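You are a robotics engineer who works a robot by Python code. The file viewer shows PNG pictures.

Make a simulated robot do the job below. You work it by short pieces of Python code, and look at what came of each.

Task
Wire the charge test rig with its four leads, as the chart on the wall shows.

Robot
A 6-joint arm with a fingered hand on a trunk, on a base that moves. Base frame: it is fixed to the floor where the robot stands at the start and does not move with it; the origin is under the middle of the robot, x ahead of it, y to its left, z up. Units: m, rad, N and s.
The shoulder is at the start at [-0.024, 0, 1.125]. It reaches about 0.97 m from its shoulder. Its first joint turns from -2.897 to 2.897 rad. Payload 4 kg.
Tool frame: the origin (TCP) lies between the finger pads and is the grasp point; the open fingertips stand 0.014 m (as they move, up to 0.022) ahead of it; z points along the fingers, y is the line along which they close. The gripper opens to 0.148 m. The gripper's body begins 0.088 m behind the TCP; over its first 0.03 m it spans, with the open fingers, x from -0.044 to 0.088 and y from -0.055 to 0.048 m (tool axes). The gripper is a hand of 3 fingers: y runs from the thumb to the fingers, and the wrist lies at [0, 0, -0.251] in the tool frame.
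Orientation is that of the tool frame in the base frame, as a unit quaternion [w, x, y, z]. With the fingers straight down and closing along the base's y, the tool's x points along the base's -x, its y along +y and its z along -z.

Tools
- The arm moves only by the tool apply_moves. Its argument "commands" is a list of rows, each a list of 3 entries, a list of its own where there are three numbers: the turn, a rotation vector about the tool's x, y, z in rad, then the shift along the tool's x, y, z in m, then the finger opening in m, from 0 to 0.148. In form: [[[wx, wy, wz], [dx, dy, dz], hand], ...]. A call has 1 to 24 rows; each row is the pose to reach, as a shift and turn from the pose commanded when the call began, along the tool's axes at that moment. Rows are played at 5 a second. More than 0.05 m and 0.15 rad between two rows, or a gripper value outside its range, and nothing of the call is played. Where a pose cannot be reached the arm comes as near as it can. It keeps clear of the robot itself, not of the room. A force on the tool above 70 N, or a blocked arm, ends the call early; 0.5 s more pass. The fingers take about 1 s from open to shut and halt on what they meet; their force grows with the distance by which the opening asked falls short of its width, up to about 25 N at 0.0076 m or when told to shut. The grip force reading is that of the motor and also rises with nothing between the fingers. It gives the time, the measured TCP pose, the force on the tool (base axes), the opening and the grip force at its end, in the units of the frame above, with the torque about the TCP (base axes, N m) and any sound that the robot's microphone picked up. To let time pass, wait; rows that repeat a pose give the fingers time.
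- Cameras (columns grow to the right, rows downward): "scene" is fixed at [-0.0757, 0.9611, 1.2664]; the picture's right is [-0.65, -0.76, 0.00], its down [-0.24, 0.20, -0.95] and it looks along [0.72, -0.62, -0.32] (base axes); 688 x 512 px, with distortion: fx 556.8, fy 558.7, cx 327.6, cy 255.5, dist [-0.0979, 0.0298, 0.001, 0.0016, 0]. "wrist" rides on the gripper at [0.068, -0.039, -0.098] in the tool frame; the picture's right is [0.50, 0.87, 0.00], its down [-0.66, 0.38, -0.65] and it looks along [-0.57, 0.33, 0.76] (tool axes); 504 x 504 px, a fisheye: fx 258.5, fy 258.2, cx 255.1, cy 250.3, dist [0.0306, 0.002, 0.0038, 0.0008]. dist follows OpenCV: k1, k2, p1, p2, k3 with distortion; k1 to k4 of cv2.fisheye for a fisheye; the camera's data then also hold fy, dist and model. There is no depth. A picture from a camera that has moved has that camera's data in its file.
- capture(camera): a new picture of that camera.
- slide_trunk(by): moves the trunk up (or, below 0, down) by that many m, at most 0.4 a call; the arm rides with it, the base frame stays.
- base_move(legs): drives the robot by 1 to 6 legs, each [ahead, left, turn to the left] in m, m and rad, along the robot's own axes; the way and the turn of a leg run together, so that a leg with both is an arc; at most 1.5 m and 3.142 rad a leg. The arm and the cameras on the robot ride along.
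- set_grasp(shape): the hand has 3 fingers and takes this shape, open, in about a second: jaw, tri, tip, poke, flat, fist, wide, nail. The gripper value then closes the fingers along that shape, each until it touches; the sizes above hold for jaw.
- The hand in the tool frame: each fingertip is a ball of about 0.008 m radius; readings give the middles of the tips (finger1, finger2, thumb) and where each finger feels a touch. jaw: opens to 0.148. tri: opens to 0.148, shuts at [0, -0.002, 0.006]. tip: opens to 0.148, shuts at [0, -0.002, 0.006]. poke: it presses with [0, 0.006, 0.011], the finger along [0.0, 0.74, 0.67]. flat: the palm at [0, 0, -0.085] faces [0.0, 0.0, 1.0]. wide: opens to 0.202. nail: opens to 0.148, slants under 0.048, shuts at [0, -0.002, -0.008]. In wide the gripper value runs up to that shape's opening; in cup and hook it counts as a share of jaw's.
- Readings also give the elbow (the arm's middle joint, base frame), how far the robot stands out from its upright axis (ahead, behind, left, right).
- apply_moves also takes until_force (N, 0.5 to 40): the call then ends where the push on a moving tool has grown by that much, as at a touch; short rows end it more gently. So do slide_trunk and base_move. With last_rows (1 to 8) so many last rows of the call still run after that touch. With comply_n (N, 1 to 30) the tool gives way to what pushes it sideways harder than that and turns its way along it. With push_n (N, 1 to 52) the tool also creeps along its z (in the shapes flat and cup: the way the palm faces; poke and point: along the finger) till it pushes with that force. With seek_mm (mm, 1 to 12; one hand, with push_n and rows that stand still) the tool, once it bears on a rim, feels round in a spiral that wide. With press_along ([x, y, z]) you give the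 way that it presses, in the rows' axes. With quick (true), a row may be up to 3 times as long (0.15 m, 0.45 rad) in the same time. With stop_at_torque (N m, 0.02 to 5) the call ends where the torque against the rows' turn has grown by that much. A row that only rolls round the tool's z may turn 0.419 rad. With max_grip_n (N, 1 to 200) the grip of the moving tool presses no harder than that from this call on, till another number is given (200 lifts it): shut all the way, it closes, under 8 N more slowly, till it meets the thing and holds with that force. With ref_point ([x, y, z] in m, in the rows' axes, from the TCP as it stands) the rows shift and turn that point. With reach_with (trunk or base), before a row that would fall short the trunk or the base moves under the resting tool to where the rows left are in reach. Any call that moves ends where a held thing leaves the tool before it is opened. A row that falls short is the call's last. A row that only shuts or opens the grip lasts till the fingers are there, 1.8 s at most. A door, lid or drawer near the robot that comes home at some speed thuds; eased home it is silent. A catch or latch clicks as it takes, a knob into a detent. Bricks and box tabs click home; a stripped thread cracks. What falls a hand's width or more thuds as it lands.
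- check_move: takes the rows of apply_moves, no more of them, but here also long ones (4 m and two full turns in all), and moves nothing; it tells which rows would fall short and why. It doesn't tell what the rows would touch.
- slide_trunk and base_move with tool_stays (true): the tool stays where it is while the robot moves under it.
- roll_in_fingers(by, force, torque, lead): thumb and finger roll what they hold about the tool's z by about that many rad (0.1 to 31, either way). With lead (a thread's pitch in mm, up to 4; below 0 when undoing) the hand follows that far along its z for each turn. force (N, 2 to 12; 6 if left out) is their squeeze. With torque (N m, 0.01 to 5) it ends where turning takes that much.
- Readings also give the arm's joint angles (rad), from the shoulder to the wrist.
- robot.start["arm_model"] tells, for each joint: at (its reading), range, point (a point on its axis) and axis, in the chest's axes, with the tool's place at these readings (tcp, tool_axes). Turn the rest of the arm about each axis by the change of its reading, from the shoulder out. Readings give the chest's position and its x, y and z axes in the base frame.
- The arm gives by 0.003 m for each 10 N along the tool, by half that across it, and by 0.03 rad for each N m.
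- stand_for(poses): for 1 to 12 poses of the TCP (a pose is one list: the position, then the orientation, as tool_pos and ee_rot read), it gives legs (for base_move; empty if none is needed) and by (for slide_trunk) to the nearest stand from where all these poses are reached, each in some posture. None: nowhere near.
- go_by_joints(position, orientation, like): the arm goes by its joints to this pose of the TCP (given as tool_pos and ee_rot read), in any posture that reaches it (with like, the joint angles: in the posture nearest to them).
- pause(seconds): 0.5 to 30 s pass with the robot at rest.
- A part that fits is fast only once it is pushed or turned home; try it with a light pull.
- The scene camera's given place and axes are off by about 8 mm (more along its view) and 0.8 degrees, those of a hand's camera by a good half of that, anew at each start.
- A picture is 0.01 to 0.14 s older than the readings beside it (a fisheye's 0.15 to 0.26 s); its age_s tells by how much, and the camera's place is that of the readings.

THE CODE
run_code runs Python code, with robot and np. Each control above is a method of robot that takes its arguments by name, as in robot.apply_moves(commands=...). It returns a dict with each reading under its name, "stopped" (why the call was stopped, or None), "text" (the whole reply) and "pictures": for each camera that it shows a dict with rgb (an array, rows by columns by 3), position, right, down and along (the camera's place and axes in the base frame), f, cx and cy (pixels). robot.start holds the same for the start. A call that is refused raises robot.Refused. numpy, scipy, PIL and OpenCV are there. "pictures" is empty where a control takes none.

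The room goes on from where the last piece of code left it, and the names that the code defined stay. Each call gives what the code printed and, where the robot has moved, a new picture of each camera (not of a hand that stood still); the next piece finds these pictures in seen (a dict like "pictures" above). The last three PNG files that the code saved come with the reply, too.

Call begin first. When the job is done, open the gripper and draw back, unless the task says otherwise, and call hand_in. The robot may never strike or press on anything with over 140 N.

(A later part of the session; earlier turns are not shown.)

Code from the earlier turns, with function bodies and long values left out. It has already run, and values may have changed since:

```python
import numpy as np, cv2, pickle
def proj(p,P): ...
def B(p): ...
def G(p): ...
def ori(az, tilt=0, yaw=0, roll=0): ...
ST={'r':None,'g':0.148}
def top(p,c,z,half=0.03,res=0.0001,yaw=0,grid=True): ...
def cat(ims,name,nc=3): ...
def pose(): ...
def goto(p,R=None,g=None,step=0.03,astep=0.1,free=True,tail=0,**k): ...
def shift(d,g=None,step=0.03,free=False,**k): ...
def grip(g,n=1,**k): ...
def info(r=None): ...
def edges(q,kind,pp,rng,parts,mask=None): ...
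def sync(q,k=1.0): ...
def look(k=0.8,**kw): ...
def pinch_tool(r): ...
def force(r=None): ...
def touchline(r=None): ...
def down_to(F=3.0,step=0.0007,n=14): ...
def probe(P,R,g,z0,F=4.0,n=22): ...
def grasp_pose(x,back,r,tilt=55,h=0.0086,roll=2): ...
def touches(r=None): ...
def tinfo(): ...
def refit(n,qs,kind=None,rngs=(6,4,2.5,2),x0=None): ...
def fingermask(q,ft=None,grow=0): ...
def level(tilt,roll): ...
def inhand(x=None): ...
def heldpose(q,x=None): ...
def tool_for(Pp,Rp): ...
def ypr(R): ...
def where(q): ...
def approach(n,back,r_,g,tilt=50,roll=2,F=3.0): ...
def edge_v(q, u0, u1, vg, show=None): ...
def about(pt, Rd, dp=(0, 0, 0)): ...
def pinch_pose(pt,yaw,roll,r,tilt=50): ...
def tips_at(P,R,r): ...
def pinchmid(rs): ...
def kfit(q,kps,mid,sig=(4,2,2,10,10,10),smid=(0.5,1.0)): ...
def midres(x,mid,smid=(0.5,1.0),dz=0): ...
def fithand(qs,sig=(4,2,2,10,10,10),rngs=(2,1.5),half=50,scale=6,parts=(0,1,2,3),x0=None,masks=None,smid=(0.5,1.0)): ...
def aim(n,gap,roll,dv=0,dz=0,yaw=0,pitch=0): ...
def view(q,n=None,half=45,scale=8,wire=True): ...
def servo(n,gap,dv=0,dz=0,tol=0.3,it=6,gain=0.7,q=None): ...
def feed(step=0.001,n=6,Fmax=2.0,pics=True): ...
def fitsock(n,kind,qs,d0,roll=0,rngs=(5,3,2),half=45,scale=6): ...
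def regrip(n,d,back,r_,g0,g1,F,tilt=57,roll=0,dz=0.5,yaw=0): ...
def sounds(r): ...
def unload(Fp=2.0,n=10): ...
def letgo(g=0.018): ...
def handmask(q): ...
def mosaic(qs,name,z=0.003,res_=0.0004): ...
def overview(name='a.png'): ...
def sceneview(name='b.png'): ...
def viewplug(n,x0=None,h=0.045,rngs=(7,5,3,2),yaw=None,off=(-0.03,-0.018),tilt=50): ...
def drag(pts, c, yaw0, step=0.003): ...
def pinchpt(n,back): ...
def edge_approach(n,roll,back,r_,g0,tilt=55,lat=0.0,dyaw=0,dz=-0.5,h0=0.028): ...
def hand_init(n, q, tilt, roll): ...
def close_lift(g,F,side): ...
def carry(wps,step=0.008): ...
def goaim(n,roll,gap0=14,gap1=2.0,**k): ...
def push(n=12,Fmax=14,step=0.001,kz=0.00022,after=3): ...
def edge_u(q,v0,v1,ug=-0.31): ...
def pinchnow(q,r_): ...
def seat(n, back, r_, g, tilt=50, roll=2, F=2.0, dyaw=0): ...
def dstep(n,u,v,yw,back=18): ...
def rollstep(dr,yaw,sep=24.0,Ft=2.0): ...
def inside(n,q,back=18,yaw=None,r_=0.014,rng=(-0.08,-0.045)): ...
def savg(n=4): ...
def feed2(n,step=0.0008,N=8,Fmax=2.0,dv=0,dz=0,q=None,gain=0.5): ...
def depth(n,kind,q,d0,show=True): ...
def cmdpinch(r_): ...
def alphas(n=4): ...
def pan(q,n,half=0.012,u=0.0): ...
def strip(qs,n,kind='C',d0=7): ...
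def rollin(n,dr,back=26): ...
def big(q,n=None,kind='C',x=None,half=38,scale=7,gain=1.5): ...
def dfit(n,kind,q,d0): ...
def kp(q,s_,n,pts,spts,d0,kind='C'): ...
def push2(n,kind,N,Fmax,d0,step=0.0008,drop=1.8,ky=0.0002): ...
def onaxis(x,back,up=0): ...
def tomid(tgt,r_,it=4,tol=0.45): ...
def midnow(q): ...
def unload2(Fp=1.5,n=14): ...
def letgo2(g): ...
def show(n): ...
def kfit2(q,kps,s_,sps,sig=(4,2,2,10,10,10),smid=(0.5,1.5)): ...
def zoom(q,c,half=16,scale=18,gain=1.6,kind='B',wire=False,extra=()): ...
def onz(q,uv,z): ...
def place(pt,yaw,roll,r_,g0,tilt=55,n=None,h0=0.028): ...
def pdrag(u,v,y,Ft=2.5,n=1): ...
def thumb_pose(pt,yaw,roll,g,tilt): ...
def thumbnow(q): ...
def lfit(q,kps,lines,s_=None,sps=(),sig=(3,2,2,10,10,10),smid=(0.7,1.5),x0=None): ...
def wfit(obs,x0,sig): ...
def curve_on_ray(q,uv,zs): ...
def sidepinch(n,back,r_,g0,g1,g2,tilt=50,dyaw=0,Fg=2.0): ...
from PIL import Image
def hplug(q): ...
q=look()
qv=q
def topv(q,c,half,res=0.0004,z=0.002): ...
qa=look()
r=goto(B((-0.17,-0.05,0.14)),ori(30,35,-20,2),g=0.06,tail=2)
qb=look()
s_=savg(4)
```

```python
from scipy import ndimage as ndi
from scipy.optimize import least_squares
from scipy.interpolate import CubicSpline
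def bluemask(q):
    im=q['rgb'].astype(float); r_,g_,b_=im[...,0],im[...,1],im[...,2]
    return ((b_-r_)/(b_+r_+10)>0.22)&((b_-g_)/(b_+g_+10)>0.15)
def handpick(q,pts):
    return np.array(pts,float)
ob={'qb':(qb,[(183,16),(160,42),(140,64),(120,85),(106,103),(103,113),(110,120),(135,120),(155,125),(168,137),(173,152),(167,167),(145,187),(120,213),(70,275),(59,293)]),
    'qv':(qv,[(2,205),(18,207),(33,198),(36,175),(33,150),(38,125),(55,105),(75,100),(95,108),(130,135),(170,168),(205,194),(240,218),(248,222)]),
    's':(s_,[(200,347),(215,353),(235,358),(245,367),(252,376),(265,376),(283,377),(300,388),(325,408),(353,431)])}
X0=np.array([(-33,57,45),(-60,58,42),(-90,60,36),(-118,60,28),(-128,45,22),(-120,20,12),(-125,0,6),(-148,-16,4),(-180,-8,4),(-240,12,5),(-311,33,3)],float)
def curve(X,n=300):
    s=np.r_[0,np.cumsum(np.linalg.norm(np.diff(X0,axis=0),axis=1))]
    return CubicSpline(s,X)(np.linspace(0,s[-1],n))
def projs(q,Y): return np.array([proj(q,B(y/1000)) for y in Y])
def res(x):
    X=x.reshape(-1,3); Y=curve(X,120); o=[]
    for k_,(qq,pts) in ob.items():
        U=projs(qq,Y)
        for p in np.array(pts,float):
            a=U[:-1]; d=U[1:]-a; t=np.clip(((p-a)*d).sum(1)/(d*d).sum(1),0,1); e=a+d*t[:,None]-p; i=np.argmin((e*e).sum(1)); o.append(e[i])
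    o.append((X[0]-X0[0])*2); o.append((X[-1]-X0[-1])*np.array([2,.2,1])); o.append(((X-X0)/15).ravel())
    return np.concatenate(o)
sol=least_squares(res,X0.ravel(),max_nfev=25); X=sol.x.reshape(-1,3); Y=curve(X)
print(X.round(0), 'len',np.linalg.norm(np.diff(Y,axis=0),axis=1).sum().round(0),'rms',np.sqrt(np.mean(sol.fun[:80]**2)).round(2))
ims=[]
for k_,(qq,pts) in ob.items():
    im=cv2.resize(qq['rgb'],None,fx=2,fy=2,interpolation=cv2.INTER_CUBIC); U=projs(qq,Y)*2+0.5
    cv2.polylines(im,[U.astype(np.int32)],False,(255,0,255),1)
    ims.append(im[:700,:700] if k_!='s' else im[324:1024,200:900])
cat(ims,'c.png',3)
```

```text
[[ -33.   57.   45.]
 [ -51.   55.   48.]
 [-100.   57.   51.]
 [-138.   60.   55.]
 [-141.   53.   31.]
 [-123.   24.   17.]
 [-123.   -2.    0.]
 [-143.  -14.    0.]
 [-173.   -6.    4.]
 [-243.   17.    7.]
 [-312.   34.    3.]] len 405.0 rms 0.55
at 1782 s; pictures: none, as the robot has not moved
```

```python
r=goto(B((-0.21,-0.01,0.11)),ori(30,42,-85,2),g=0.03,tail=0)
r=goto(B((-0.235,0.025,0.065)),ori(30,48,-148,2),g=0.03,tail=2); info(); print(r['joint angles'])
qa=look(); s_=savg(4)
a=top(qa,(-0.25,0.02),0.005,half=0.07,res=0.0002)
b=top(s_,(-0.25,0.02),0.005,half=0.07,res=0.0002)
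cat([a,b],'b.png',2); print(G(qa['position']),G(s_['position']))
```

```text
cmd [-234.7   24.8   64.6] meas [-234.    24.4   63.8] F [ 0.3 -0.  -0.1] w 0.0281 ff 0.1 r [23.2 22.9 22.7] z [5.7 6.7 6.8]
[-0.251, 1.063, 0.0, 1.248, 2.862, -1.559, 0.876]
loc 1041 0 marks, res 0.00 shift [0. 0. 0.] [0. 0. 0.] tcp [-235.2   23.6   64.1] cmd [-234.7   24.8   64.6]
[-0.156  -0.0087  0.1706] [-0.6768  0.5473  0.451 ]
at 1788 s; pictures: scene, wrist, b.png
```

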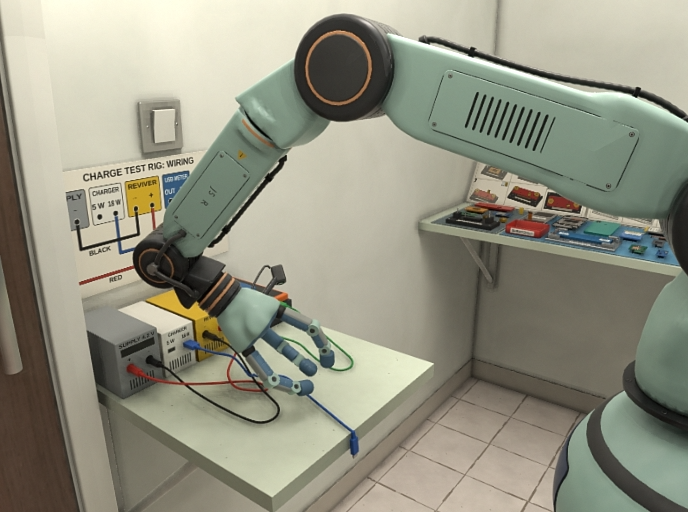

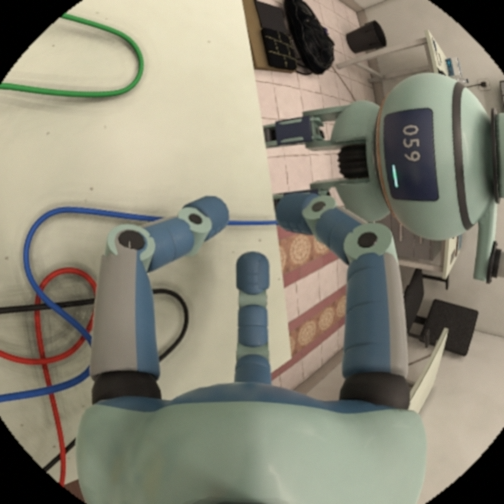

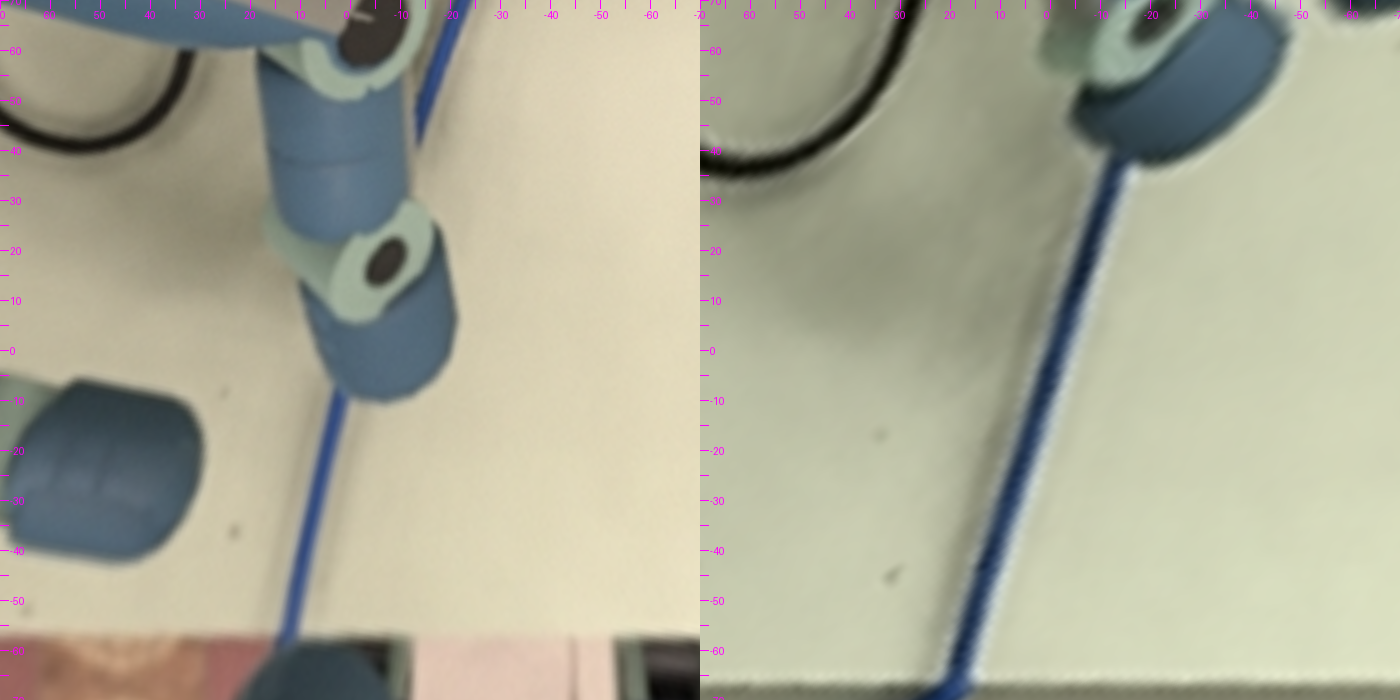

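```python
yw=-143; tl=48
P,R=pinch_pose((-245,17.5,14.0),yw,2,0.012,tilt=tl)
r=goto(P+np.array([0,0,0.012]),R,g=0.024,step=0.01,tail=1,free=False); info()
r=goto(P,R,step=0.003,tail=2,free=False); info(); print(r['joint angles'])
down_to(1.2,step=0.0008); tinfo()
q=look(k=0); Image.fromarray(zoom(q,(250,228),half=60,scale=6,gain=1.2,kind='C')).save('c.png')
```

```text
cmd [-244.8   18.    34.5] meas [-244.5   19.9   33.7] F [ 0.1  0.7 -0.4] w 0.0221 ff 0.0 r [18.1 17.8 18.5] z [5.  5.6 6. ]
cmd [-244.8   18.    22.5] meas [-244.2   19.4   22.3] F [ 0.2 -0.1  0. ] w 0.0221 ff 0.0 r [19.9 20.3 19.9] z [6.1 6.1 5.8]
[-0.267, 1.11, 0.0, 1.293, 2.819, -1.456, 0.855]
cmd [-244.8   18.    20.1] meas [-245.2   19.9   19.4] F [ 0.3 -0.5  2.7] w 0.0229 ff 0.1 r [19.9 20.3 19.5] z [6.1 6.1 5.8]
    touch: [-, [-0.0234, 0.0082, 0.0113], [-0.0048, -0.0197, 0.0148]]
   tips [[-259.9, 9.7, 30.1], [-254.1, 35.0, 7.6], [-233.0, 7.6, 8.8]] contacts (rig axes, from tip) [None, [-0.0, 0.8, -8.3], [-4.2, -0.9, -9.2]]
loc 1046 0 marks, res 0.00 shift [0. 0. 0.] [0. 0. 0.] tcp [-245.9   19.6   20.3] cmd [-244.8   18.    20.1]
at 1794 s; pictures: scene, wrist, c.png
```

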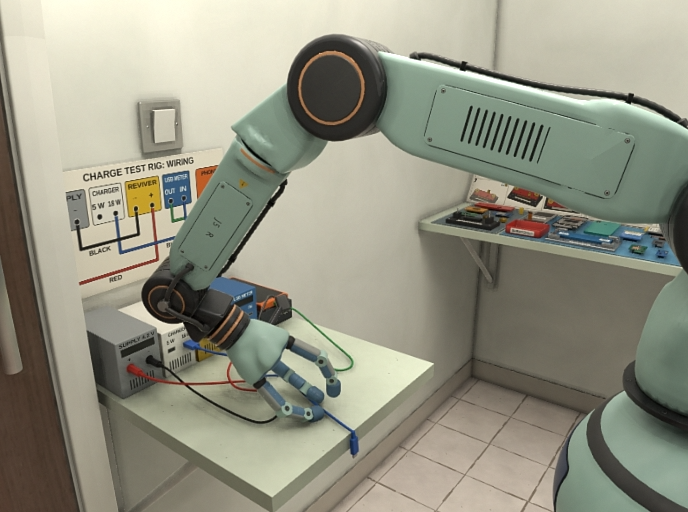

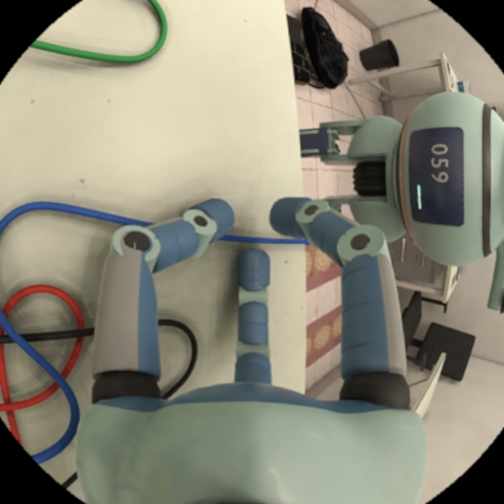

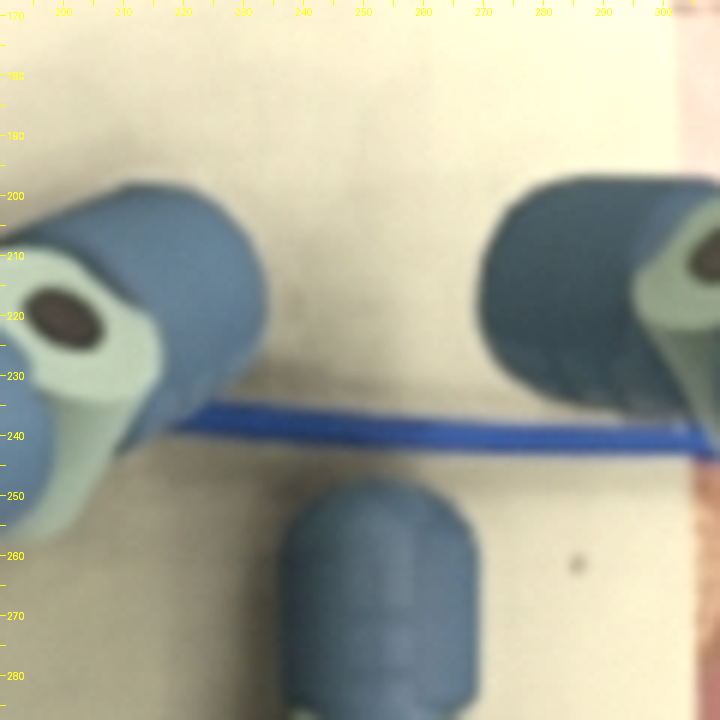

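```python
r=shift((0,0,0.005),tail=1); r=shift((0,-0.004,0),tail=1); r=shift((0,0,-0.003),tail=2)
down_to(1.2,step=0.0007); tinfo()
r=grip(0.014,4,max_grip_n=3); info(); down_to(1.2,step=0.0006); tinfo()
q1=look(k=0,verbose=False)
r=grip(0.007,4,max_grip_n=3); info(); down_to(1.2,step=0.0006); tinfo()
q2=look(k=0,verbose=False)
cat([zoom(o,(250,228),half=60,scale=6,gain=1.2,kind='C') for o in (q1,q2)],'c.png',2)
```

```text
cmd [-244.8   14.    20. ] meas [-242.9   14.7   20.2] F [-0.2  0.1  2.7] w 0.0238 ff 0.1 r [19.9 19.4 19.3] z [6.1 5.7 5.9]
    touch: [-, [-0.0241, 0.0092, 0.0107], [-0.0048, -0.0211, 0.0152]]
   tips [[-257.6, 4.4, 30.9], [-250.8, 29.1, 8.5], [-231.0, 2.3, 9.6]] contacts (rig axes, from tip) [None, [-1.4, 2.8, -8.2], [-3.1, -1.7, -10.0]]
cmd [-244.8   14.    20. ] meas [-243.7   15.2   19.7] F [-0.   0.1  0.5] w 0.019 ff 2.9 r [12.9 13.7 15.7] z [3.4 3.4 4.6]
cmd [-244.8   14.    16.4] meas [-244.1   16.7   18.4] F [ 0.7 -0.7  2.8] w 0.0128 ff 0.2 r [12.4 13.7 13.7] z [4.9 4.9 4.3]
    touch: [-, -, [-0.0053, -0.0138, 0.0136]]
   tips [[-253.6, 9.6, 24.3], [-250.5, 26.6, 9.7], [-236.0, 7.1, 11.6]] contacts (rig axes, from tip) [None, None, [-4.1, 0.3, -10.6]]
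cmd [-244.8   14.    16.4] meas [-244.1   17.2   16.6] F [ 0.2 -0.1  1.3] w 0.0122 ff 3.0 r [ 7.9 10.9 11.9] z [4.3 4.  3.5]
cmd [-244.8   14.    15.2] meas [-244.1   16.2   14.9] F [ 0.2 -0.5  3. ] w 0.0121 ff 2.7 r [ 7.9 10.9 10.7] z [4.3 4.  3.9]
    touch: [-, [-0.0157, 0.0045, 0.01], [-0.0053, -0.0103, 0.0126]]
   tips [[-251.3, 11.6, 17.9], [-249.6, 24.0, 8.3], [-237.8, 9.3, 8.4]] contacts (rig axes, from tip) [None, [-1.1, 1.3, -8.9], [-4.5, -0.2, -9.0]]
at 1808 s; pictures: scene, wrist, c.png
```

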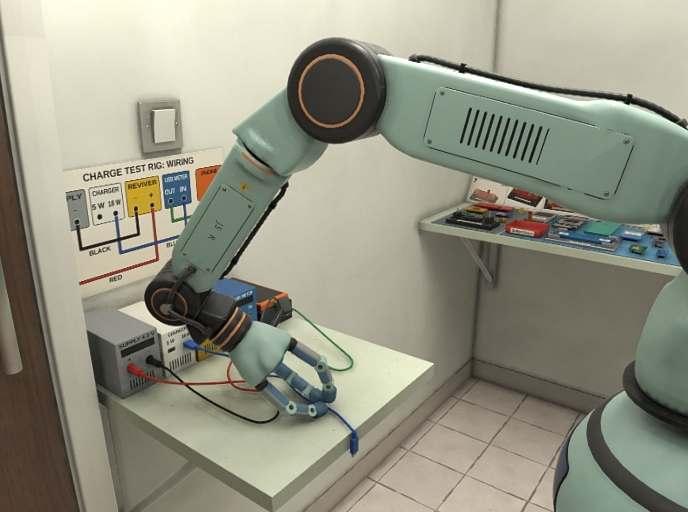

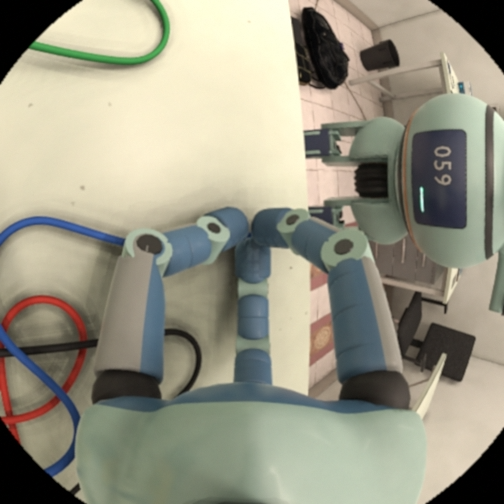

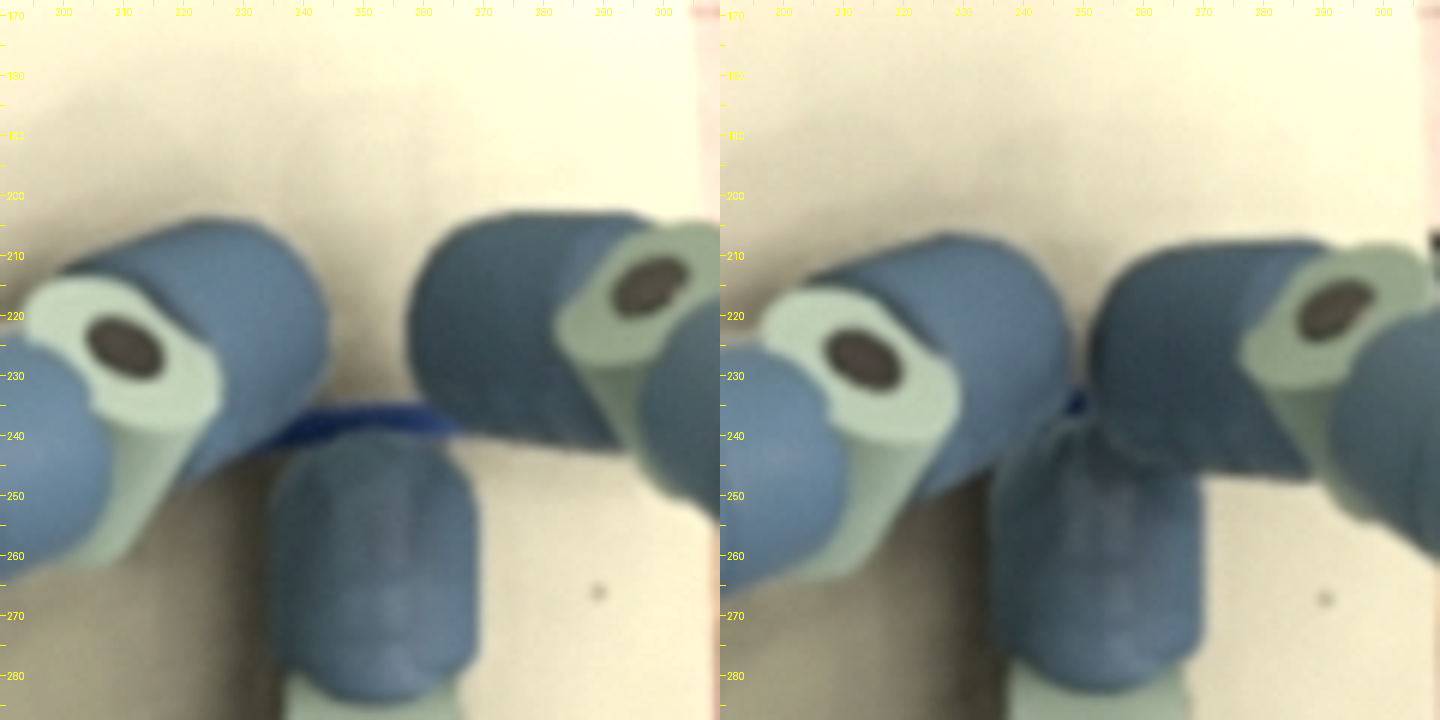

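```python
r=grip(0.0,5,max_grip_n=7); info(); tinfo()
r=shift((0,0,0.006),step=0.002,tail=1); info()
r=shift((0.002,0,0.012),step=0.004,tail=2); info(); tinfo()
q=look(k=0,verbose=False); s_=savg(3)
cat([zoom(q,(250,228),half=60,scale=6,gain=1.2,kind='C'),np.array(Image.fromarray(s_['rgb'][355:475,265:385]).resize((720,720),Image.BICUBIC))],'c.png',2)
```

```text
cmd [-244.8   14.    15.2] meas [-244.    16.5   14.5] F [0.  0.1 1.5] w 0.0089 ff 4.4 r [7.9 9.3 9.6] z [4.3 4.  4.2]
    touch: [-, -, [-0.0027, -0.0085, 0.0108]]
   tips [[-251.1, 11.9, 17.5], [-248.9, 22.9, 8.3], [-238.7, 10.1, 8.1]] contacts (rig axes, from tip) [None, None, [-4.3, -0.8, -5.6]]
cmd [-244.8   14.    21.2] meas [-244.2   16.5   20.6] F [0.8 0.5 0. ] w 0.0058 ff 3.5 r [6.9 9.8 9. ] z [4.5 4.5 5.1]
cmd [-242.8   14.    33.2] meas [-242.5   14.9   33.1] F [-0.2  0.  -0. ] w 0.0058 ff 3.1 r [6.9 8.8 9. ] z [4.5 4.7 5.1]
   tips [[-248.9, 10.1, 35.2], [-246.9, 20.4, 26.1], [-238.1, 8.6, 26.1]] contacts (rig axes, from tip) [None, None, None]
at 1812 s; pictures: scene, wrist, c.png
```

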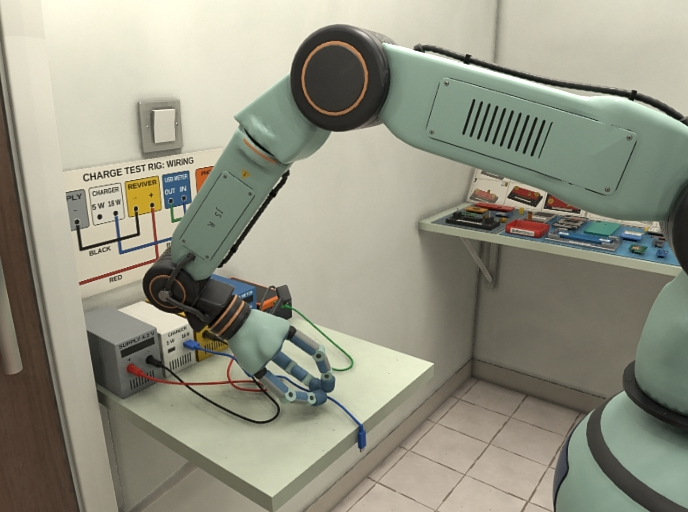

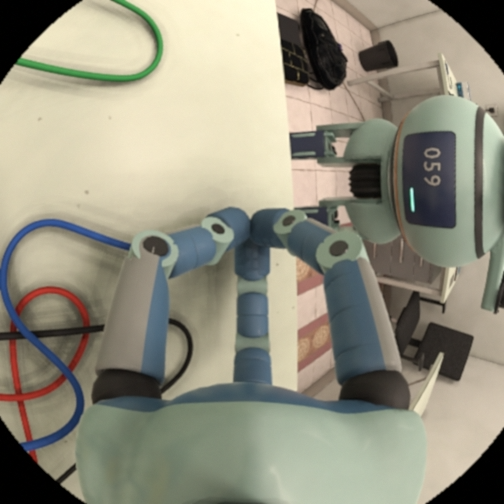

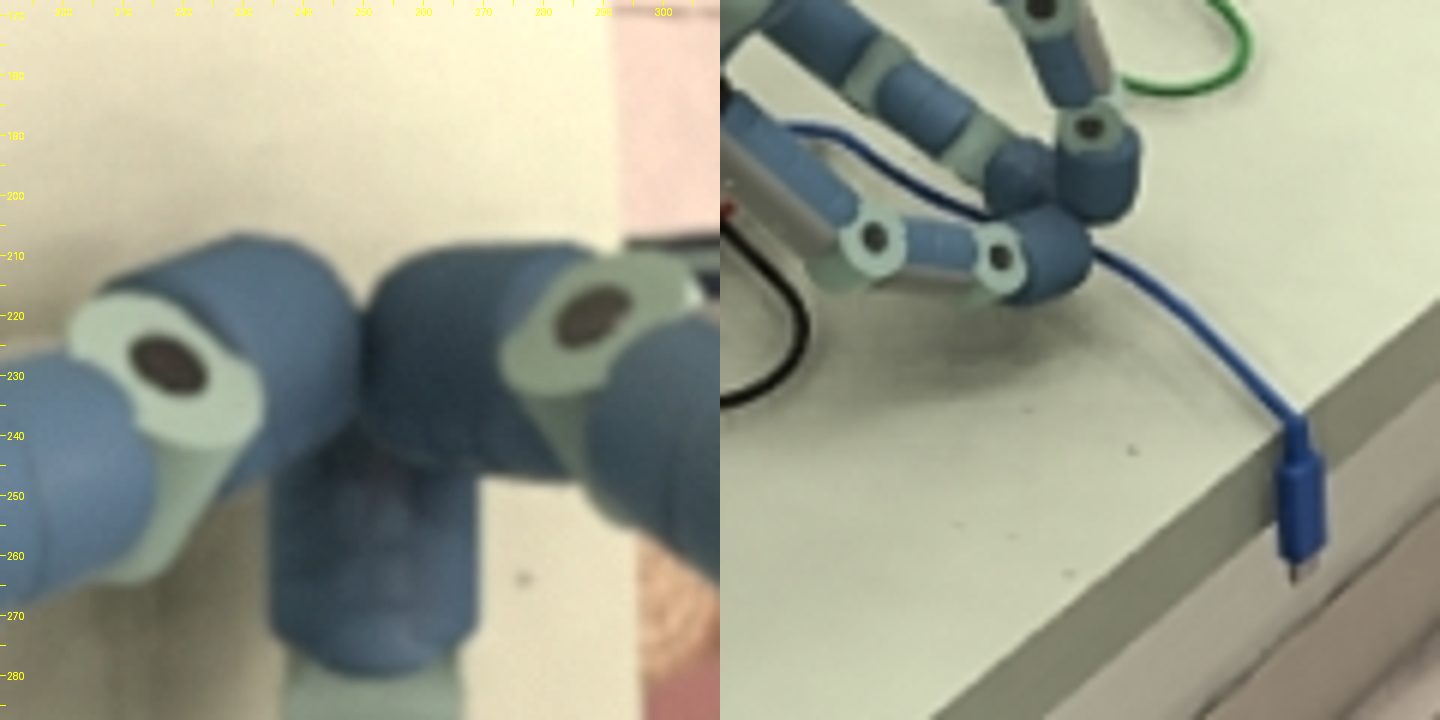

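```python
ims=[]
for (u,v) in [(-252,-20),(-256,-55),(-256,-90)]:
    r=goto(B((u/1000,v/1000,0.033)),ori(30,48,-142,2),step=0.005,astep=0.03,tail=2,free=False); info()
    s_=savg(2); ims.append(np.array(Image.fromarray(s_['rgb'][320:480,280:440]).resize((640,640),Image.BICUBIC)))
    if np.linalg.norm(force())>2: break
cat(ims,'c.png',3)
```

```text
cmd [-252.  -20.   33.] meas [-251.3  -17.9   33.5] F [-0.1  0.2 -0.5] w 0.0058 ff 2.9 r [6.9 8.8 9. ] z [4.5 4.7 5.1]
cmd [-256.  -55.   33.] meas [-257.2  -52.4   32.1] F [-0.5  0.  -0. ] w 0.0058 ff 2.8 r [6.9 8.8 9. ] z [4.5 4.7 5.1]
cmd [-256.  -90.   33.] meas [-254.2  -88.4   30.7] F [ 0.1  0.3 -0.2] w 0.0058 ff 2.6 r [6.9 8.8 9. ] z [4.5 4.7 5.1]
at 1819 s; pictures: scene, wrist, c.png
```

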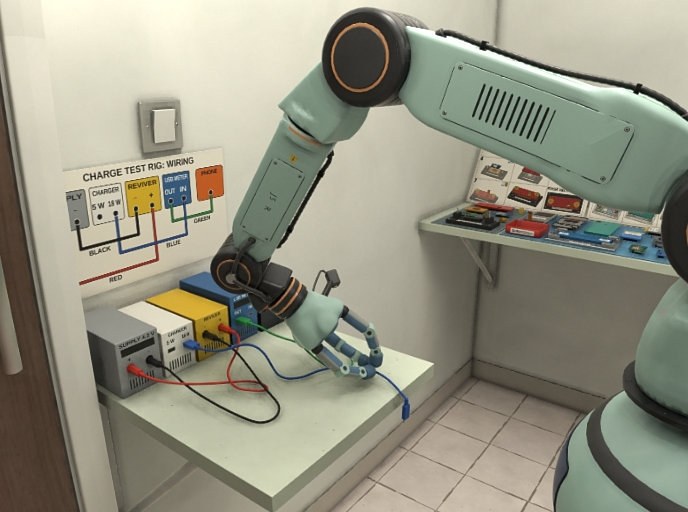

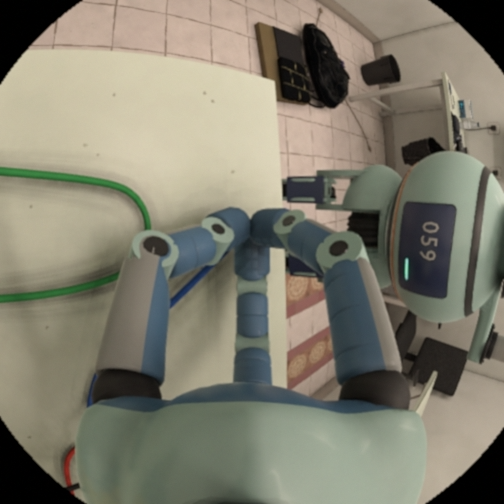

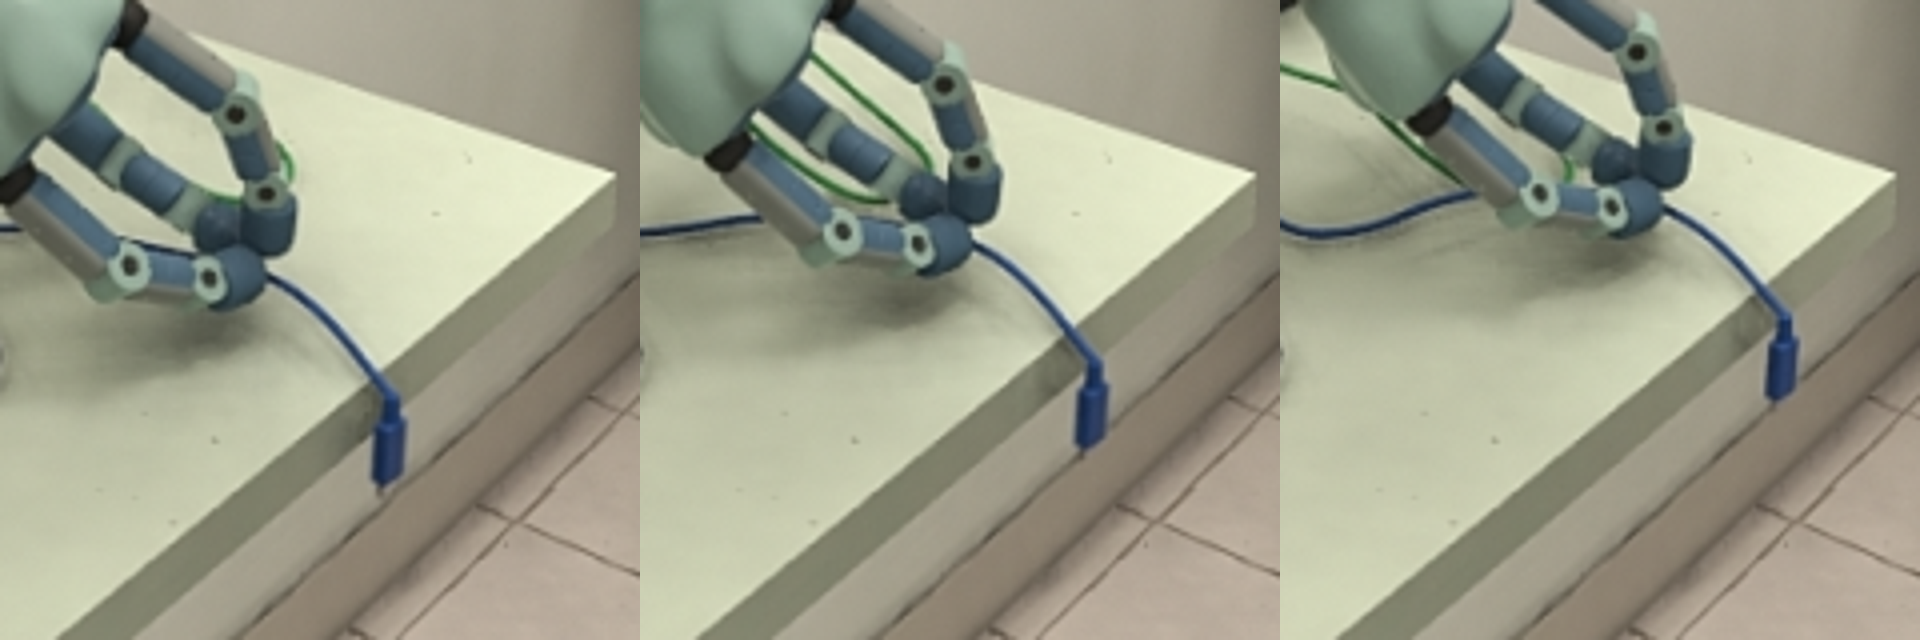

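```python
ims=[]
for (u,v,z) in [(-256,-100,95),(-232,-120,95)]:
    r=goto(B((u/1000,v/1000,z/1000)),ori(30,48,-140,2),step=0.005,astep=0.03,tail=3,free=False); info()
    s_=savg(2); ims.append(np.array(Image.fromarray(s_['rgb'][280:440,290:450]).resize((640,640),Image.BICUBIC)))
    if np.linalg.norm(force())>2: break
cat(ims,'c.png',2); q=look(k=0)
```

```text
STOPPED stopped in row 11: the held thing left the tool; the commanded pose is now the measured one
cmd [-256.3  -95.4   78. ] meas [-256.3  -95.4   78. ] F [-0.4  0.5 -0.5] w 0.0002 ff 4.5 r [7.  7.  8.1] z [6.4 7.2 6.9]
    stopped in row 11: the held thing left the tool; the commanded pose is now the measured one
cmd [-232. -120.   95.] meas [-233.5 -119.7   94.9] F [-0.2  0.4  0.3] w 0.0002 ff 7.1 r [7.1 7.  7.2] z [6.5 5.5 5.8]
loc 1063 0 marks, res 0.00 shift [0. 0. 0.] [0. 0. 0.] tcp [-234.4 -120.3   95.4] cmd [-232. -120.   95.]
at 1825 s; pictures: scene, wrist, c.png
```

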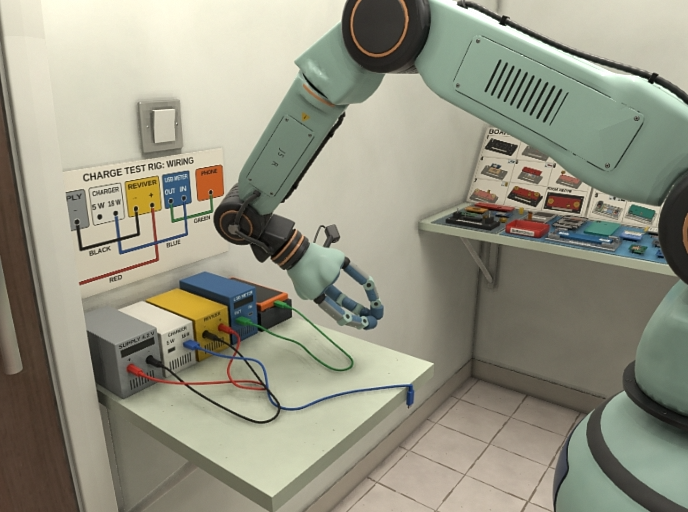

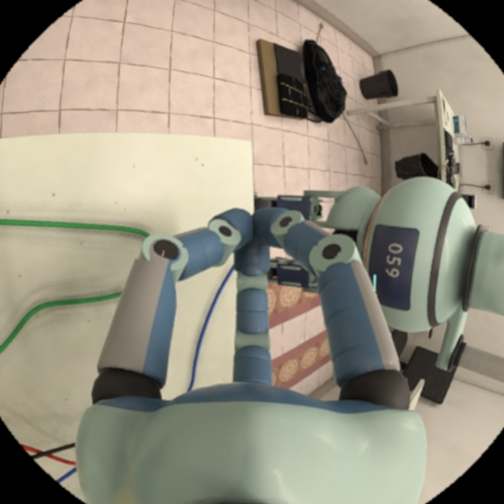

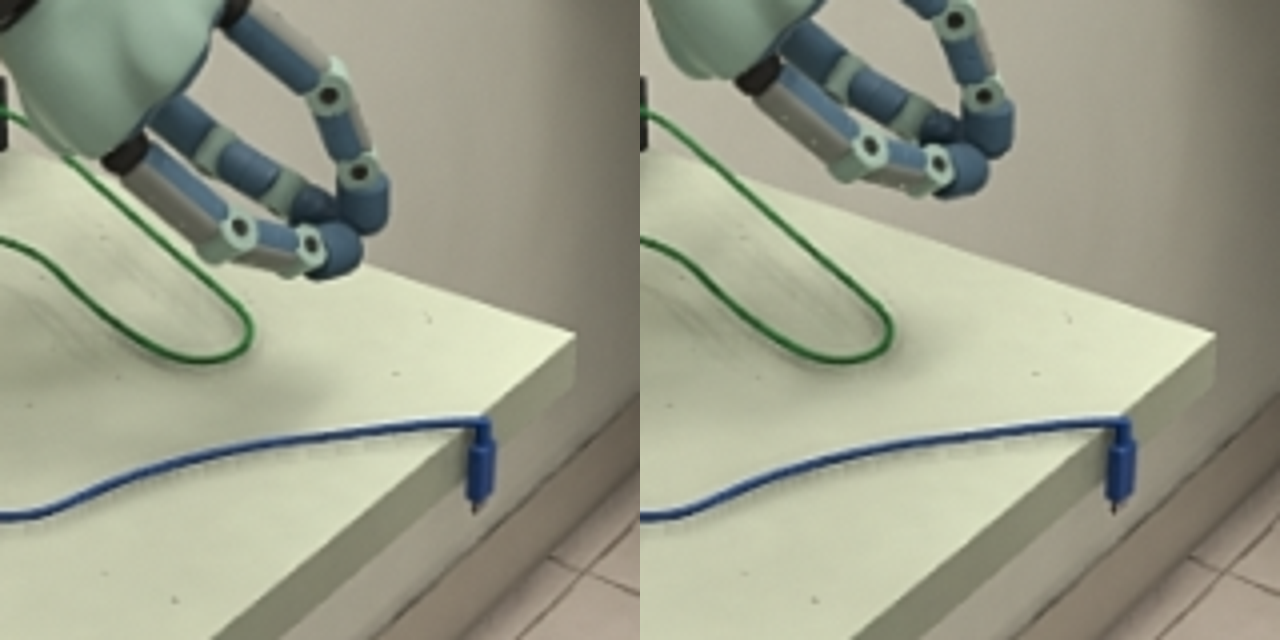

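```python
r=goto(B((-0.262,-0.085,0.055)),ori(30,48,-125,2),g=0.04,tail=2); qa=look(); s_=savg(4)
a=top(qa,(-0.27,-0.09),0.004,half=0.07,res=0.0002)
b=top(s_,(-0.27,-0.09),0.004,half=0.07,res=0.0002)
cat([a,b],'b.png',2); print(G(qa['position']),G(s_['position']))
```

```text
loc 1064 0 marks, res 0.00 shift [0. 0. 0.] [0. 0. 0.] tcp [-263.6  -84.4   55.3] cmd [-262.2  -84.4   54.9]
[-0.178  -0.0841  0.1618] [-0.6768  0.5473  0.451 ]
at 1826 s; pictures: scene, wrist, b.png
```

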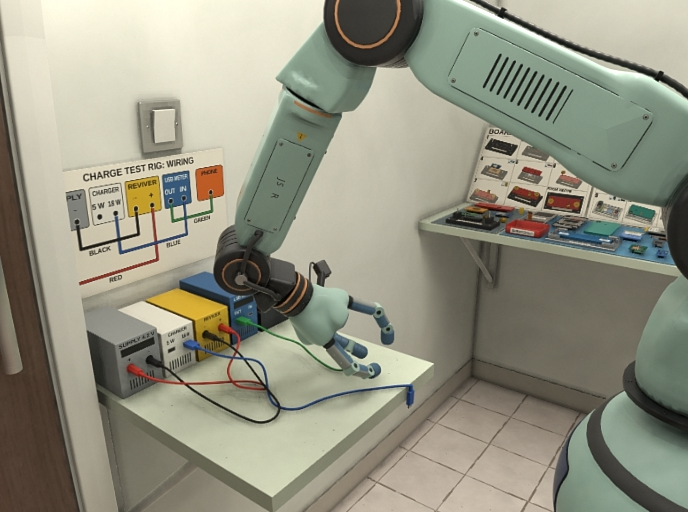

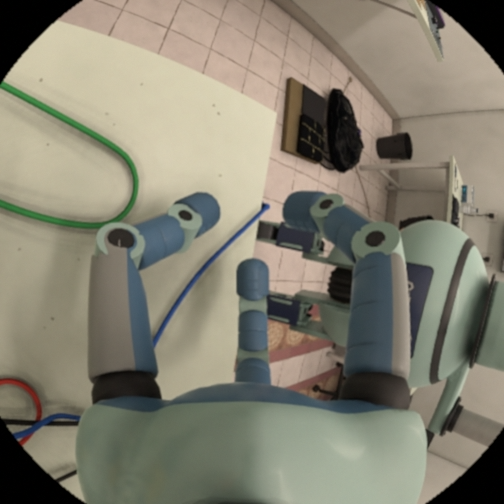

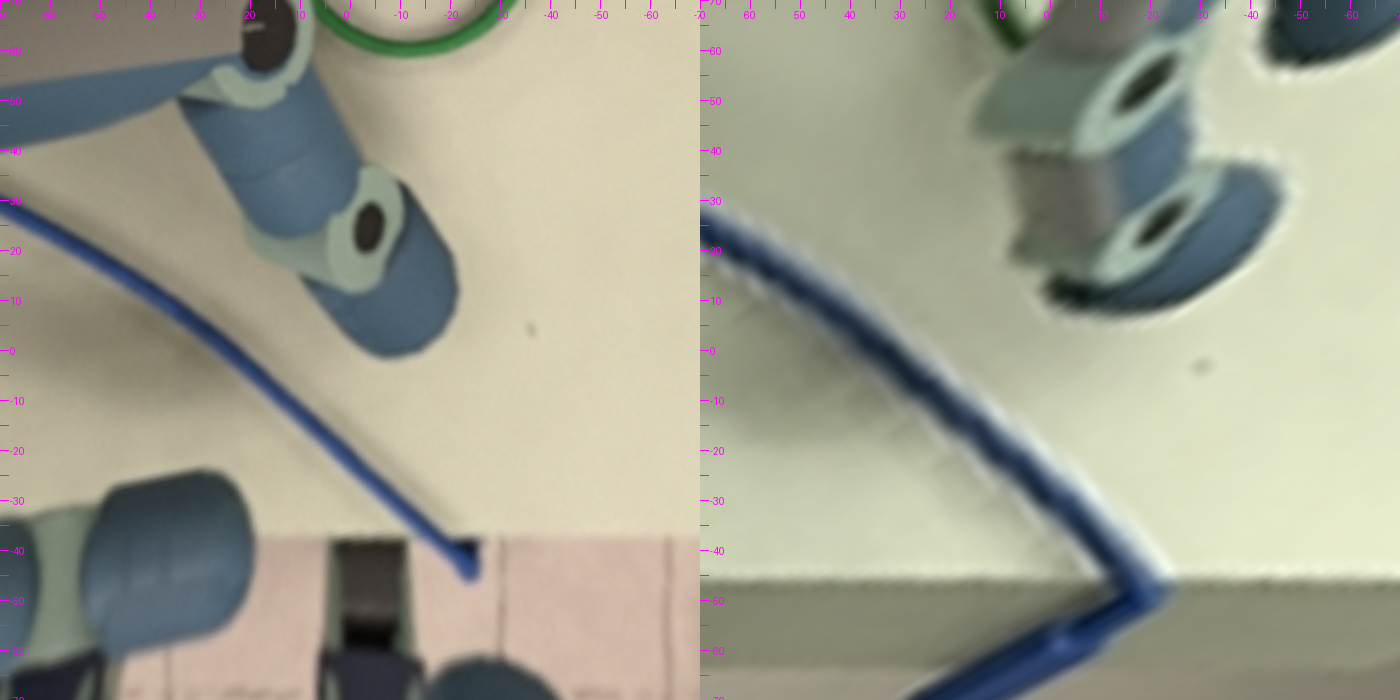

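```python
yw=-133; tl=48
P,R=pinch_pose((-285,-83.0,13.0),yw,2,0.011,tilt=tl)
r=goto(P+np.array([0,0,0.012]),R,g=0.018,step=0.01,tail=1,free=False); info()
r=goto(P,R,step=0.003,tail=2,free=False); info()
down_to(1.2,step=0.0008); tinfo()
q1=look(k=0,verbose=False)
r=grip(0.008,4,max_grip_n=3); info(); down_to(2.0,step=0.0007); tinfo()
q2=look(k=0,verbose=False)
cat([zoom(o,(250,228),half=60,scale=6,gain=1.2,kind='C') for o in (q1,q2)],'c.png',2)
```

```text
cmd [-284.7  -82.2   33.1] meas [-283.9  -82.1   32.7] F [0.4 0.  0. ] w 0.0186 ff 0.0 r [17.6 16.6 17. ] z [5.9 5.7 5.8]
cmd [-284.7  -82.2   21.1] meas [-284.   -81.3   19.2] F [ 0.3  0.2 -0.1] w 0.0186 ff 0.1 r [17.6 16.6 17. ] z [5.9 5.7 5.8]
cmd [-284.7  -82.2   19.5] meas [-284.4  -82.5   19.4] F [0.8 0.  2.8] w 0.0175 ff 0.1 r [17.6 16.6 15.5] z [5.9 5.7 6.1]
    touch: [-, -, [-0.0049, -0.0184, 0.0147]]
   tips [[-295.3, -94.4, 28.5], [-294.6, -72.1, 9.7], [-273.8, -91.2, 9.8]] contacts (rig axes, from tip) [None, None, [-1.5, -2.4, -9.8]]
cmd [-284.7  -82.2   19.5] meas [-283.5  -81.9   18.7] F [ 0.2 -0.   0.9] w 0.0082 ff 0.0 r [12.1 10.8 12.5] z [5.9 6.2 5.9]
cmd [-284.7  -82.2   17.4] meas [-283.8  -82.4   17.7] F [ 0.6 -0.9  4.2] w 0.0073 ff 0.1 r [12.1 10.8 11.1] z [5.9 6.2 6.3]
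    touch: [-, -, [-0.0053, -0.0138, 0.0151]]
   tips [[-292.7, -91.2, 22.7], [-291.8, -77.1, 9.8], [-277.2, -89.7, 9.6]] contacts (rig axes, from tip) [None, None, [-1.7, -2.1, -10.2]]
at 1835 s; pictures: scene, wrist, c.png
```

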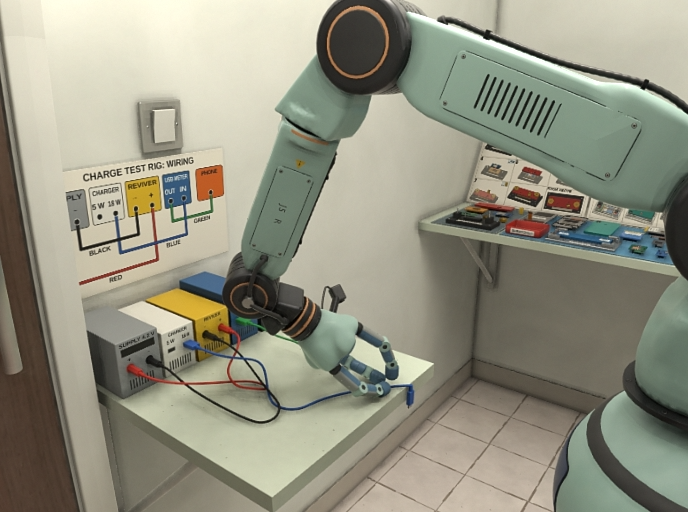

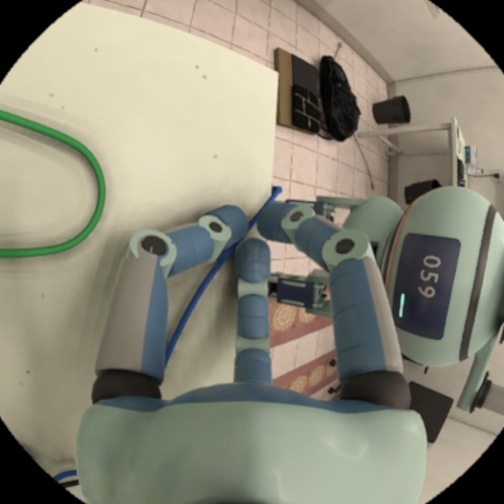

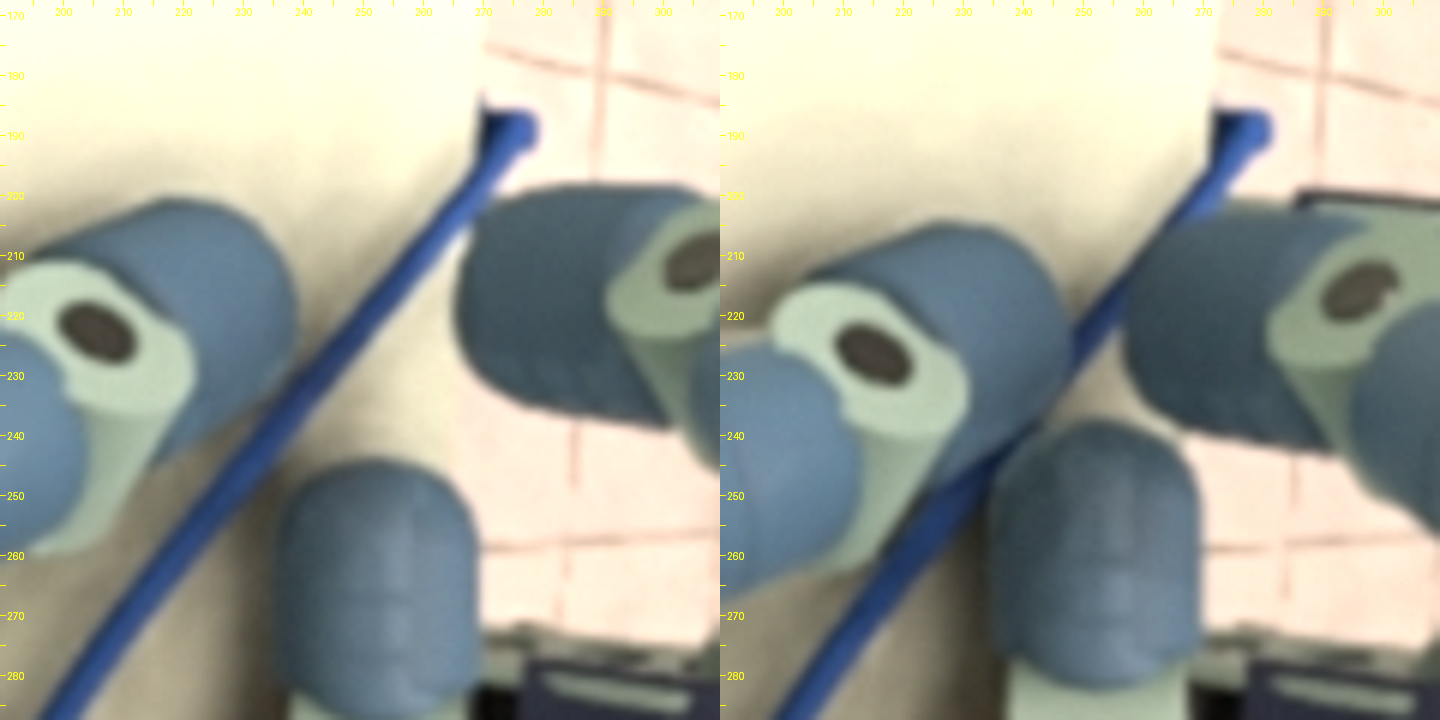

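```python
p,R=pose(); r=goto(p+np.array([0,0,-0.0005]),ori(30,48,-133,5),tail=2,free=False); info()
r=grip(0.003,4,max_grip_n=4); info(); down_to(2.5,step=0.0007); tinfo()
r=grip(0.0,5,max_grip_n=7); info(); tinfo()
q1=look(k=0,verbose=False)
d=np.array([np.cos(np.radians(42)),np.sin(np.radians(42)),0])
r=shift(d*0.006+np.array([0,0,0.0015]),step=0.002,tail=2); info()
r=shift(d*0.012,step=0.002,tail=2); info(); tinfo()
q2=look(k=0,verbose=False); s_=savg(2)
cat([zoom(o,(250,228),half=60,scale=5,gain=1.1,kind='C') for o in (q1,q2)]+[np.array(Image.fromarray(s_['rgb'][330:430,340:440]).resize((600,600),Image.BICUBIC))],'c.png',3)
```

```text
cmd [-284.7  -82.2   16.9] meas [-285.   -81.3   17.1] F [-0.7 -1.   4.4] w 0.0082 ff 0.1 r [12.1 10.  12.5] z [5.9 5.3 5.5]
    touch: [-, [-0.017, 0.0055, 0.0112], [-0.005, -0.0131, 0.0151]]
STOPPED stopped in row 3: the held thing left the tool; the commanded pose is now the measured one
cmd [-283.4  -82.3   16.2] meas [-283.4  -82.3   16.2] F [-0.3 -0.3  2.8] w 0.004 ff 3.8 r [7.1 8.1 8.2] z [5.4 5.3 5.3]
    stopped in row 3: the held thing left the tool; the commanded pose is now the measured one
cmd [-283.4  -82.3   15.5] meas [-283.   -82.1   16.4] F [0.3 0.2 3.7] w 0.0028 ff 0.1 r [8.7 8.6 9.9] z [6.1 6.1 6.2]
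    touch: [-, [-0.0116, 0.0023, 0.0104], [-0.0037, -0.0095, 0.0142]]
   tips [[-290.0, -89.7, 18.8], [-290.0, -78.8, 9.2], [-277.1, -88.9, 9.0]] contacts (rig axes, from tip) [None, [0.9, -0.1, -7.0], [-3.8, -2.2, -7.4]]
cmd [-283.4  -82.3   15.5] meas [-283.3  -82.1   15.7] F [0.8 0.2 4.1] w 0.0002 ff 7.3 r [8.6 7.5 5.6] z [8.5 7.6 6.7]
   tips [[-291.5, -91.0, 16.4], [-290.4, -80.6, 7.8], [-281.5, -88.0, 9.5]] contacts (rig axes, from tip) [None, None, None]
cmd [-278.9  -78.3   17. ] meas [-279.7  -78.7   17.4] F [-0.1 -0.2  0.6] w 0.0002 ff 3.1 r [8.6 7.5 4.7] z [8.5 7.6 7.9]
cmd [-270.   -70.2   17. ] meas [-271.8  -67.8   17.2] F [-0.   0.1  0.1] w 0.0002 ff 3.3 r [8.6 7.5 4.7] z [8.5 7.6 7.9]
   tips [[-280.0, -76.7, 17.9], [-278.9, -66.3, 9.3], [-271.3, -74.0, 10.4]] contacts (rig axes, from tip) [None, None, None]
at 1842 s; pictures: scene, wrist, c.png
```

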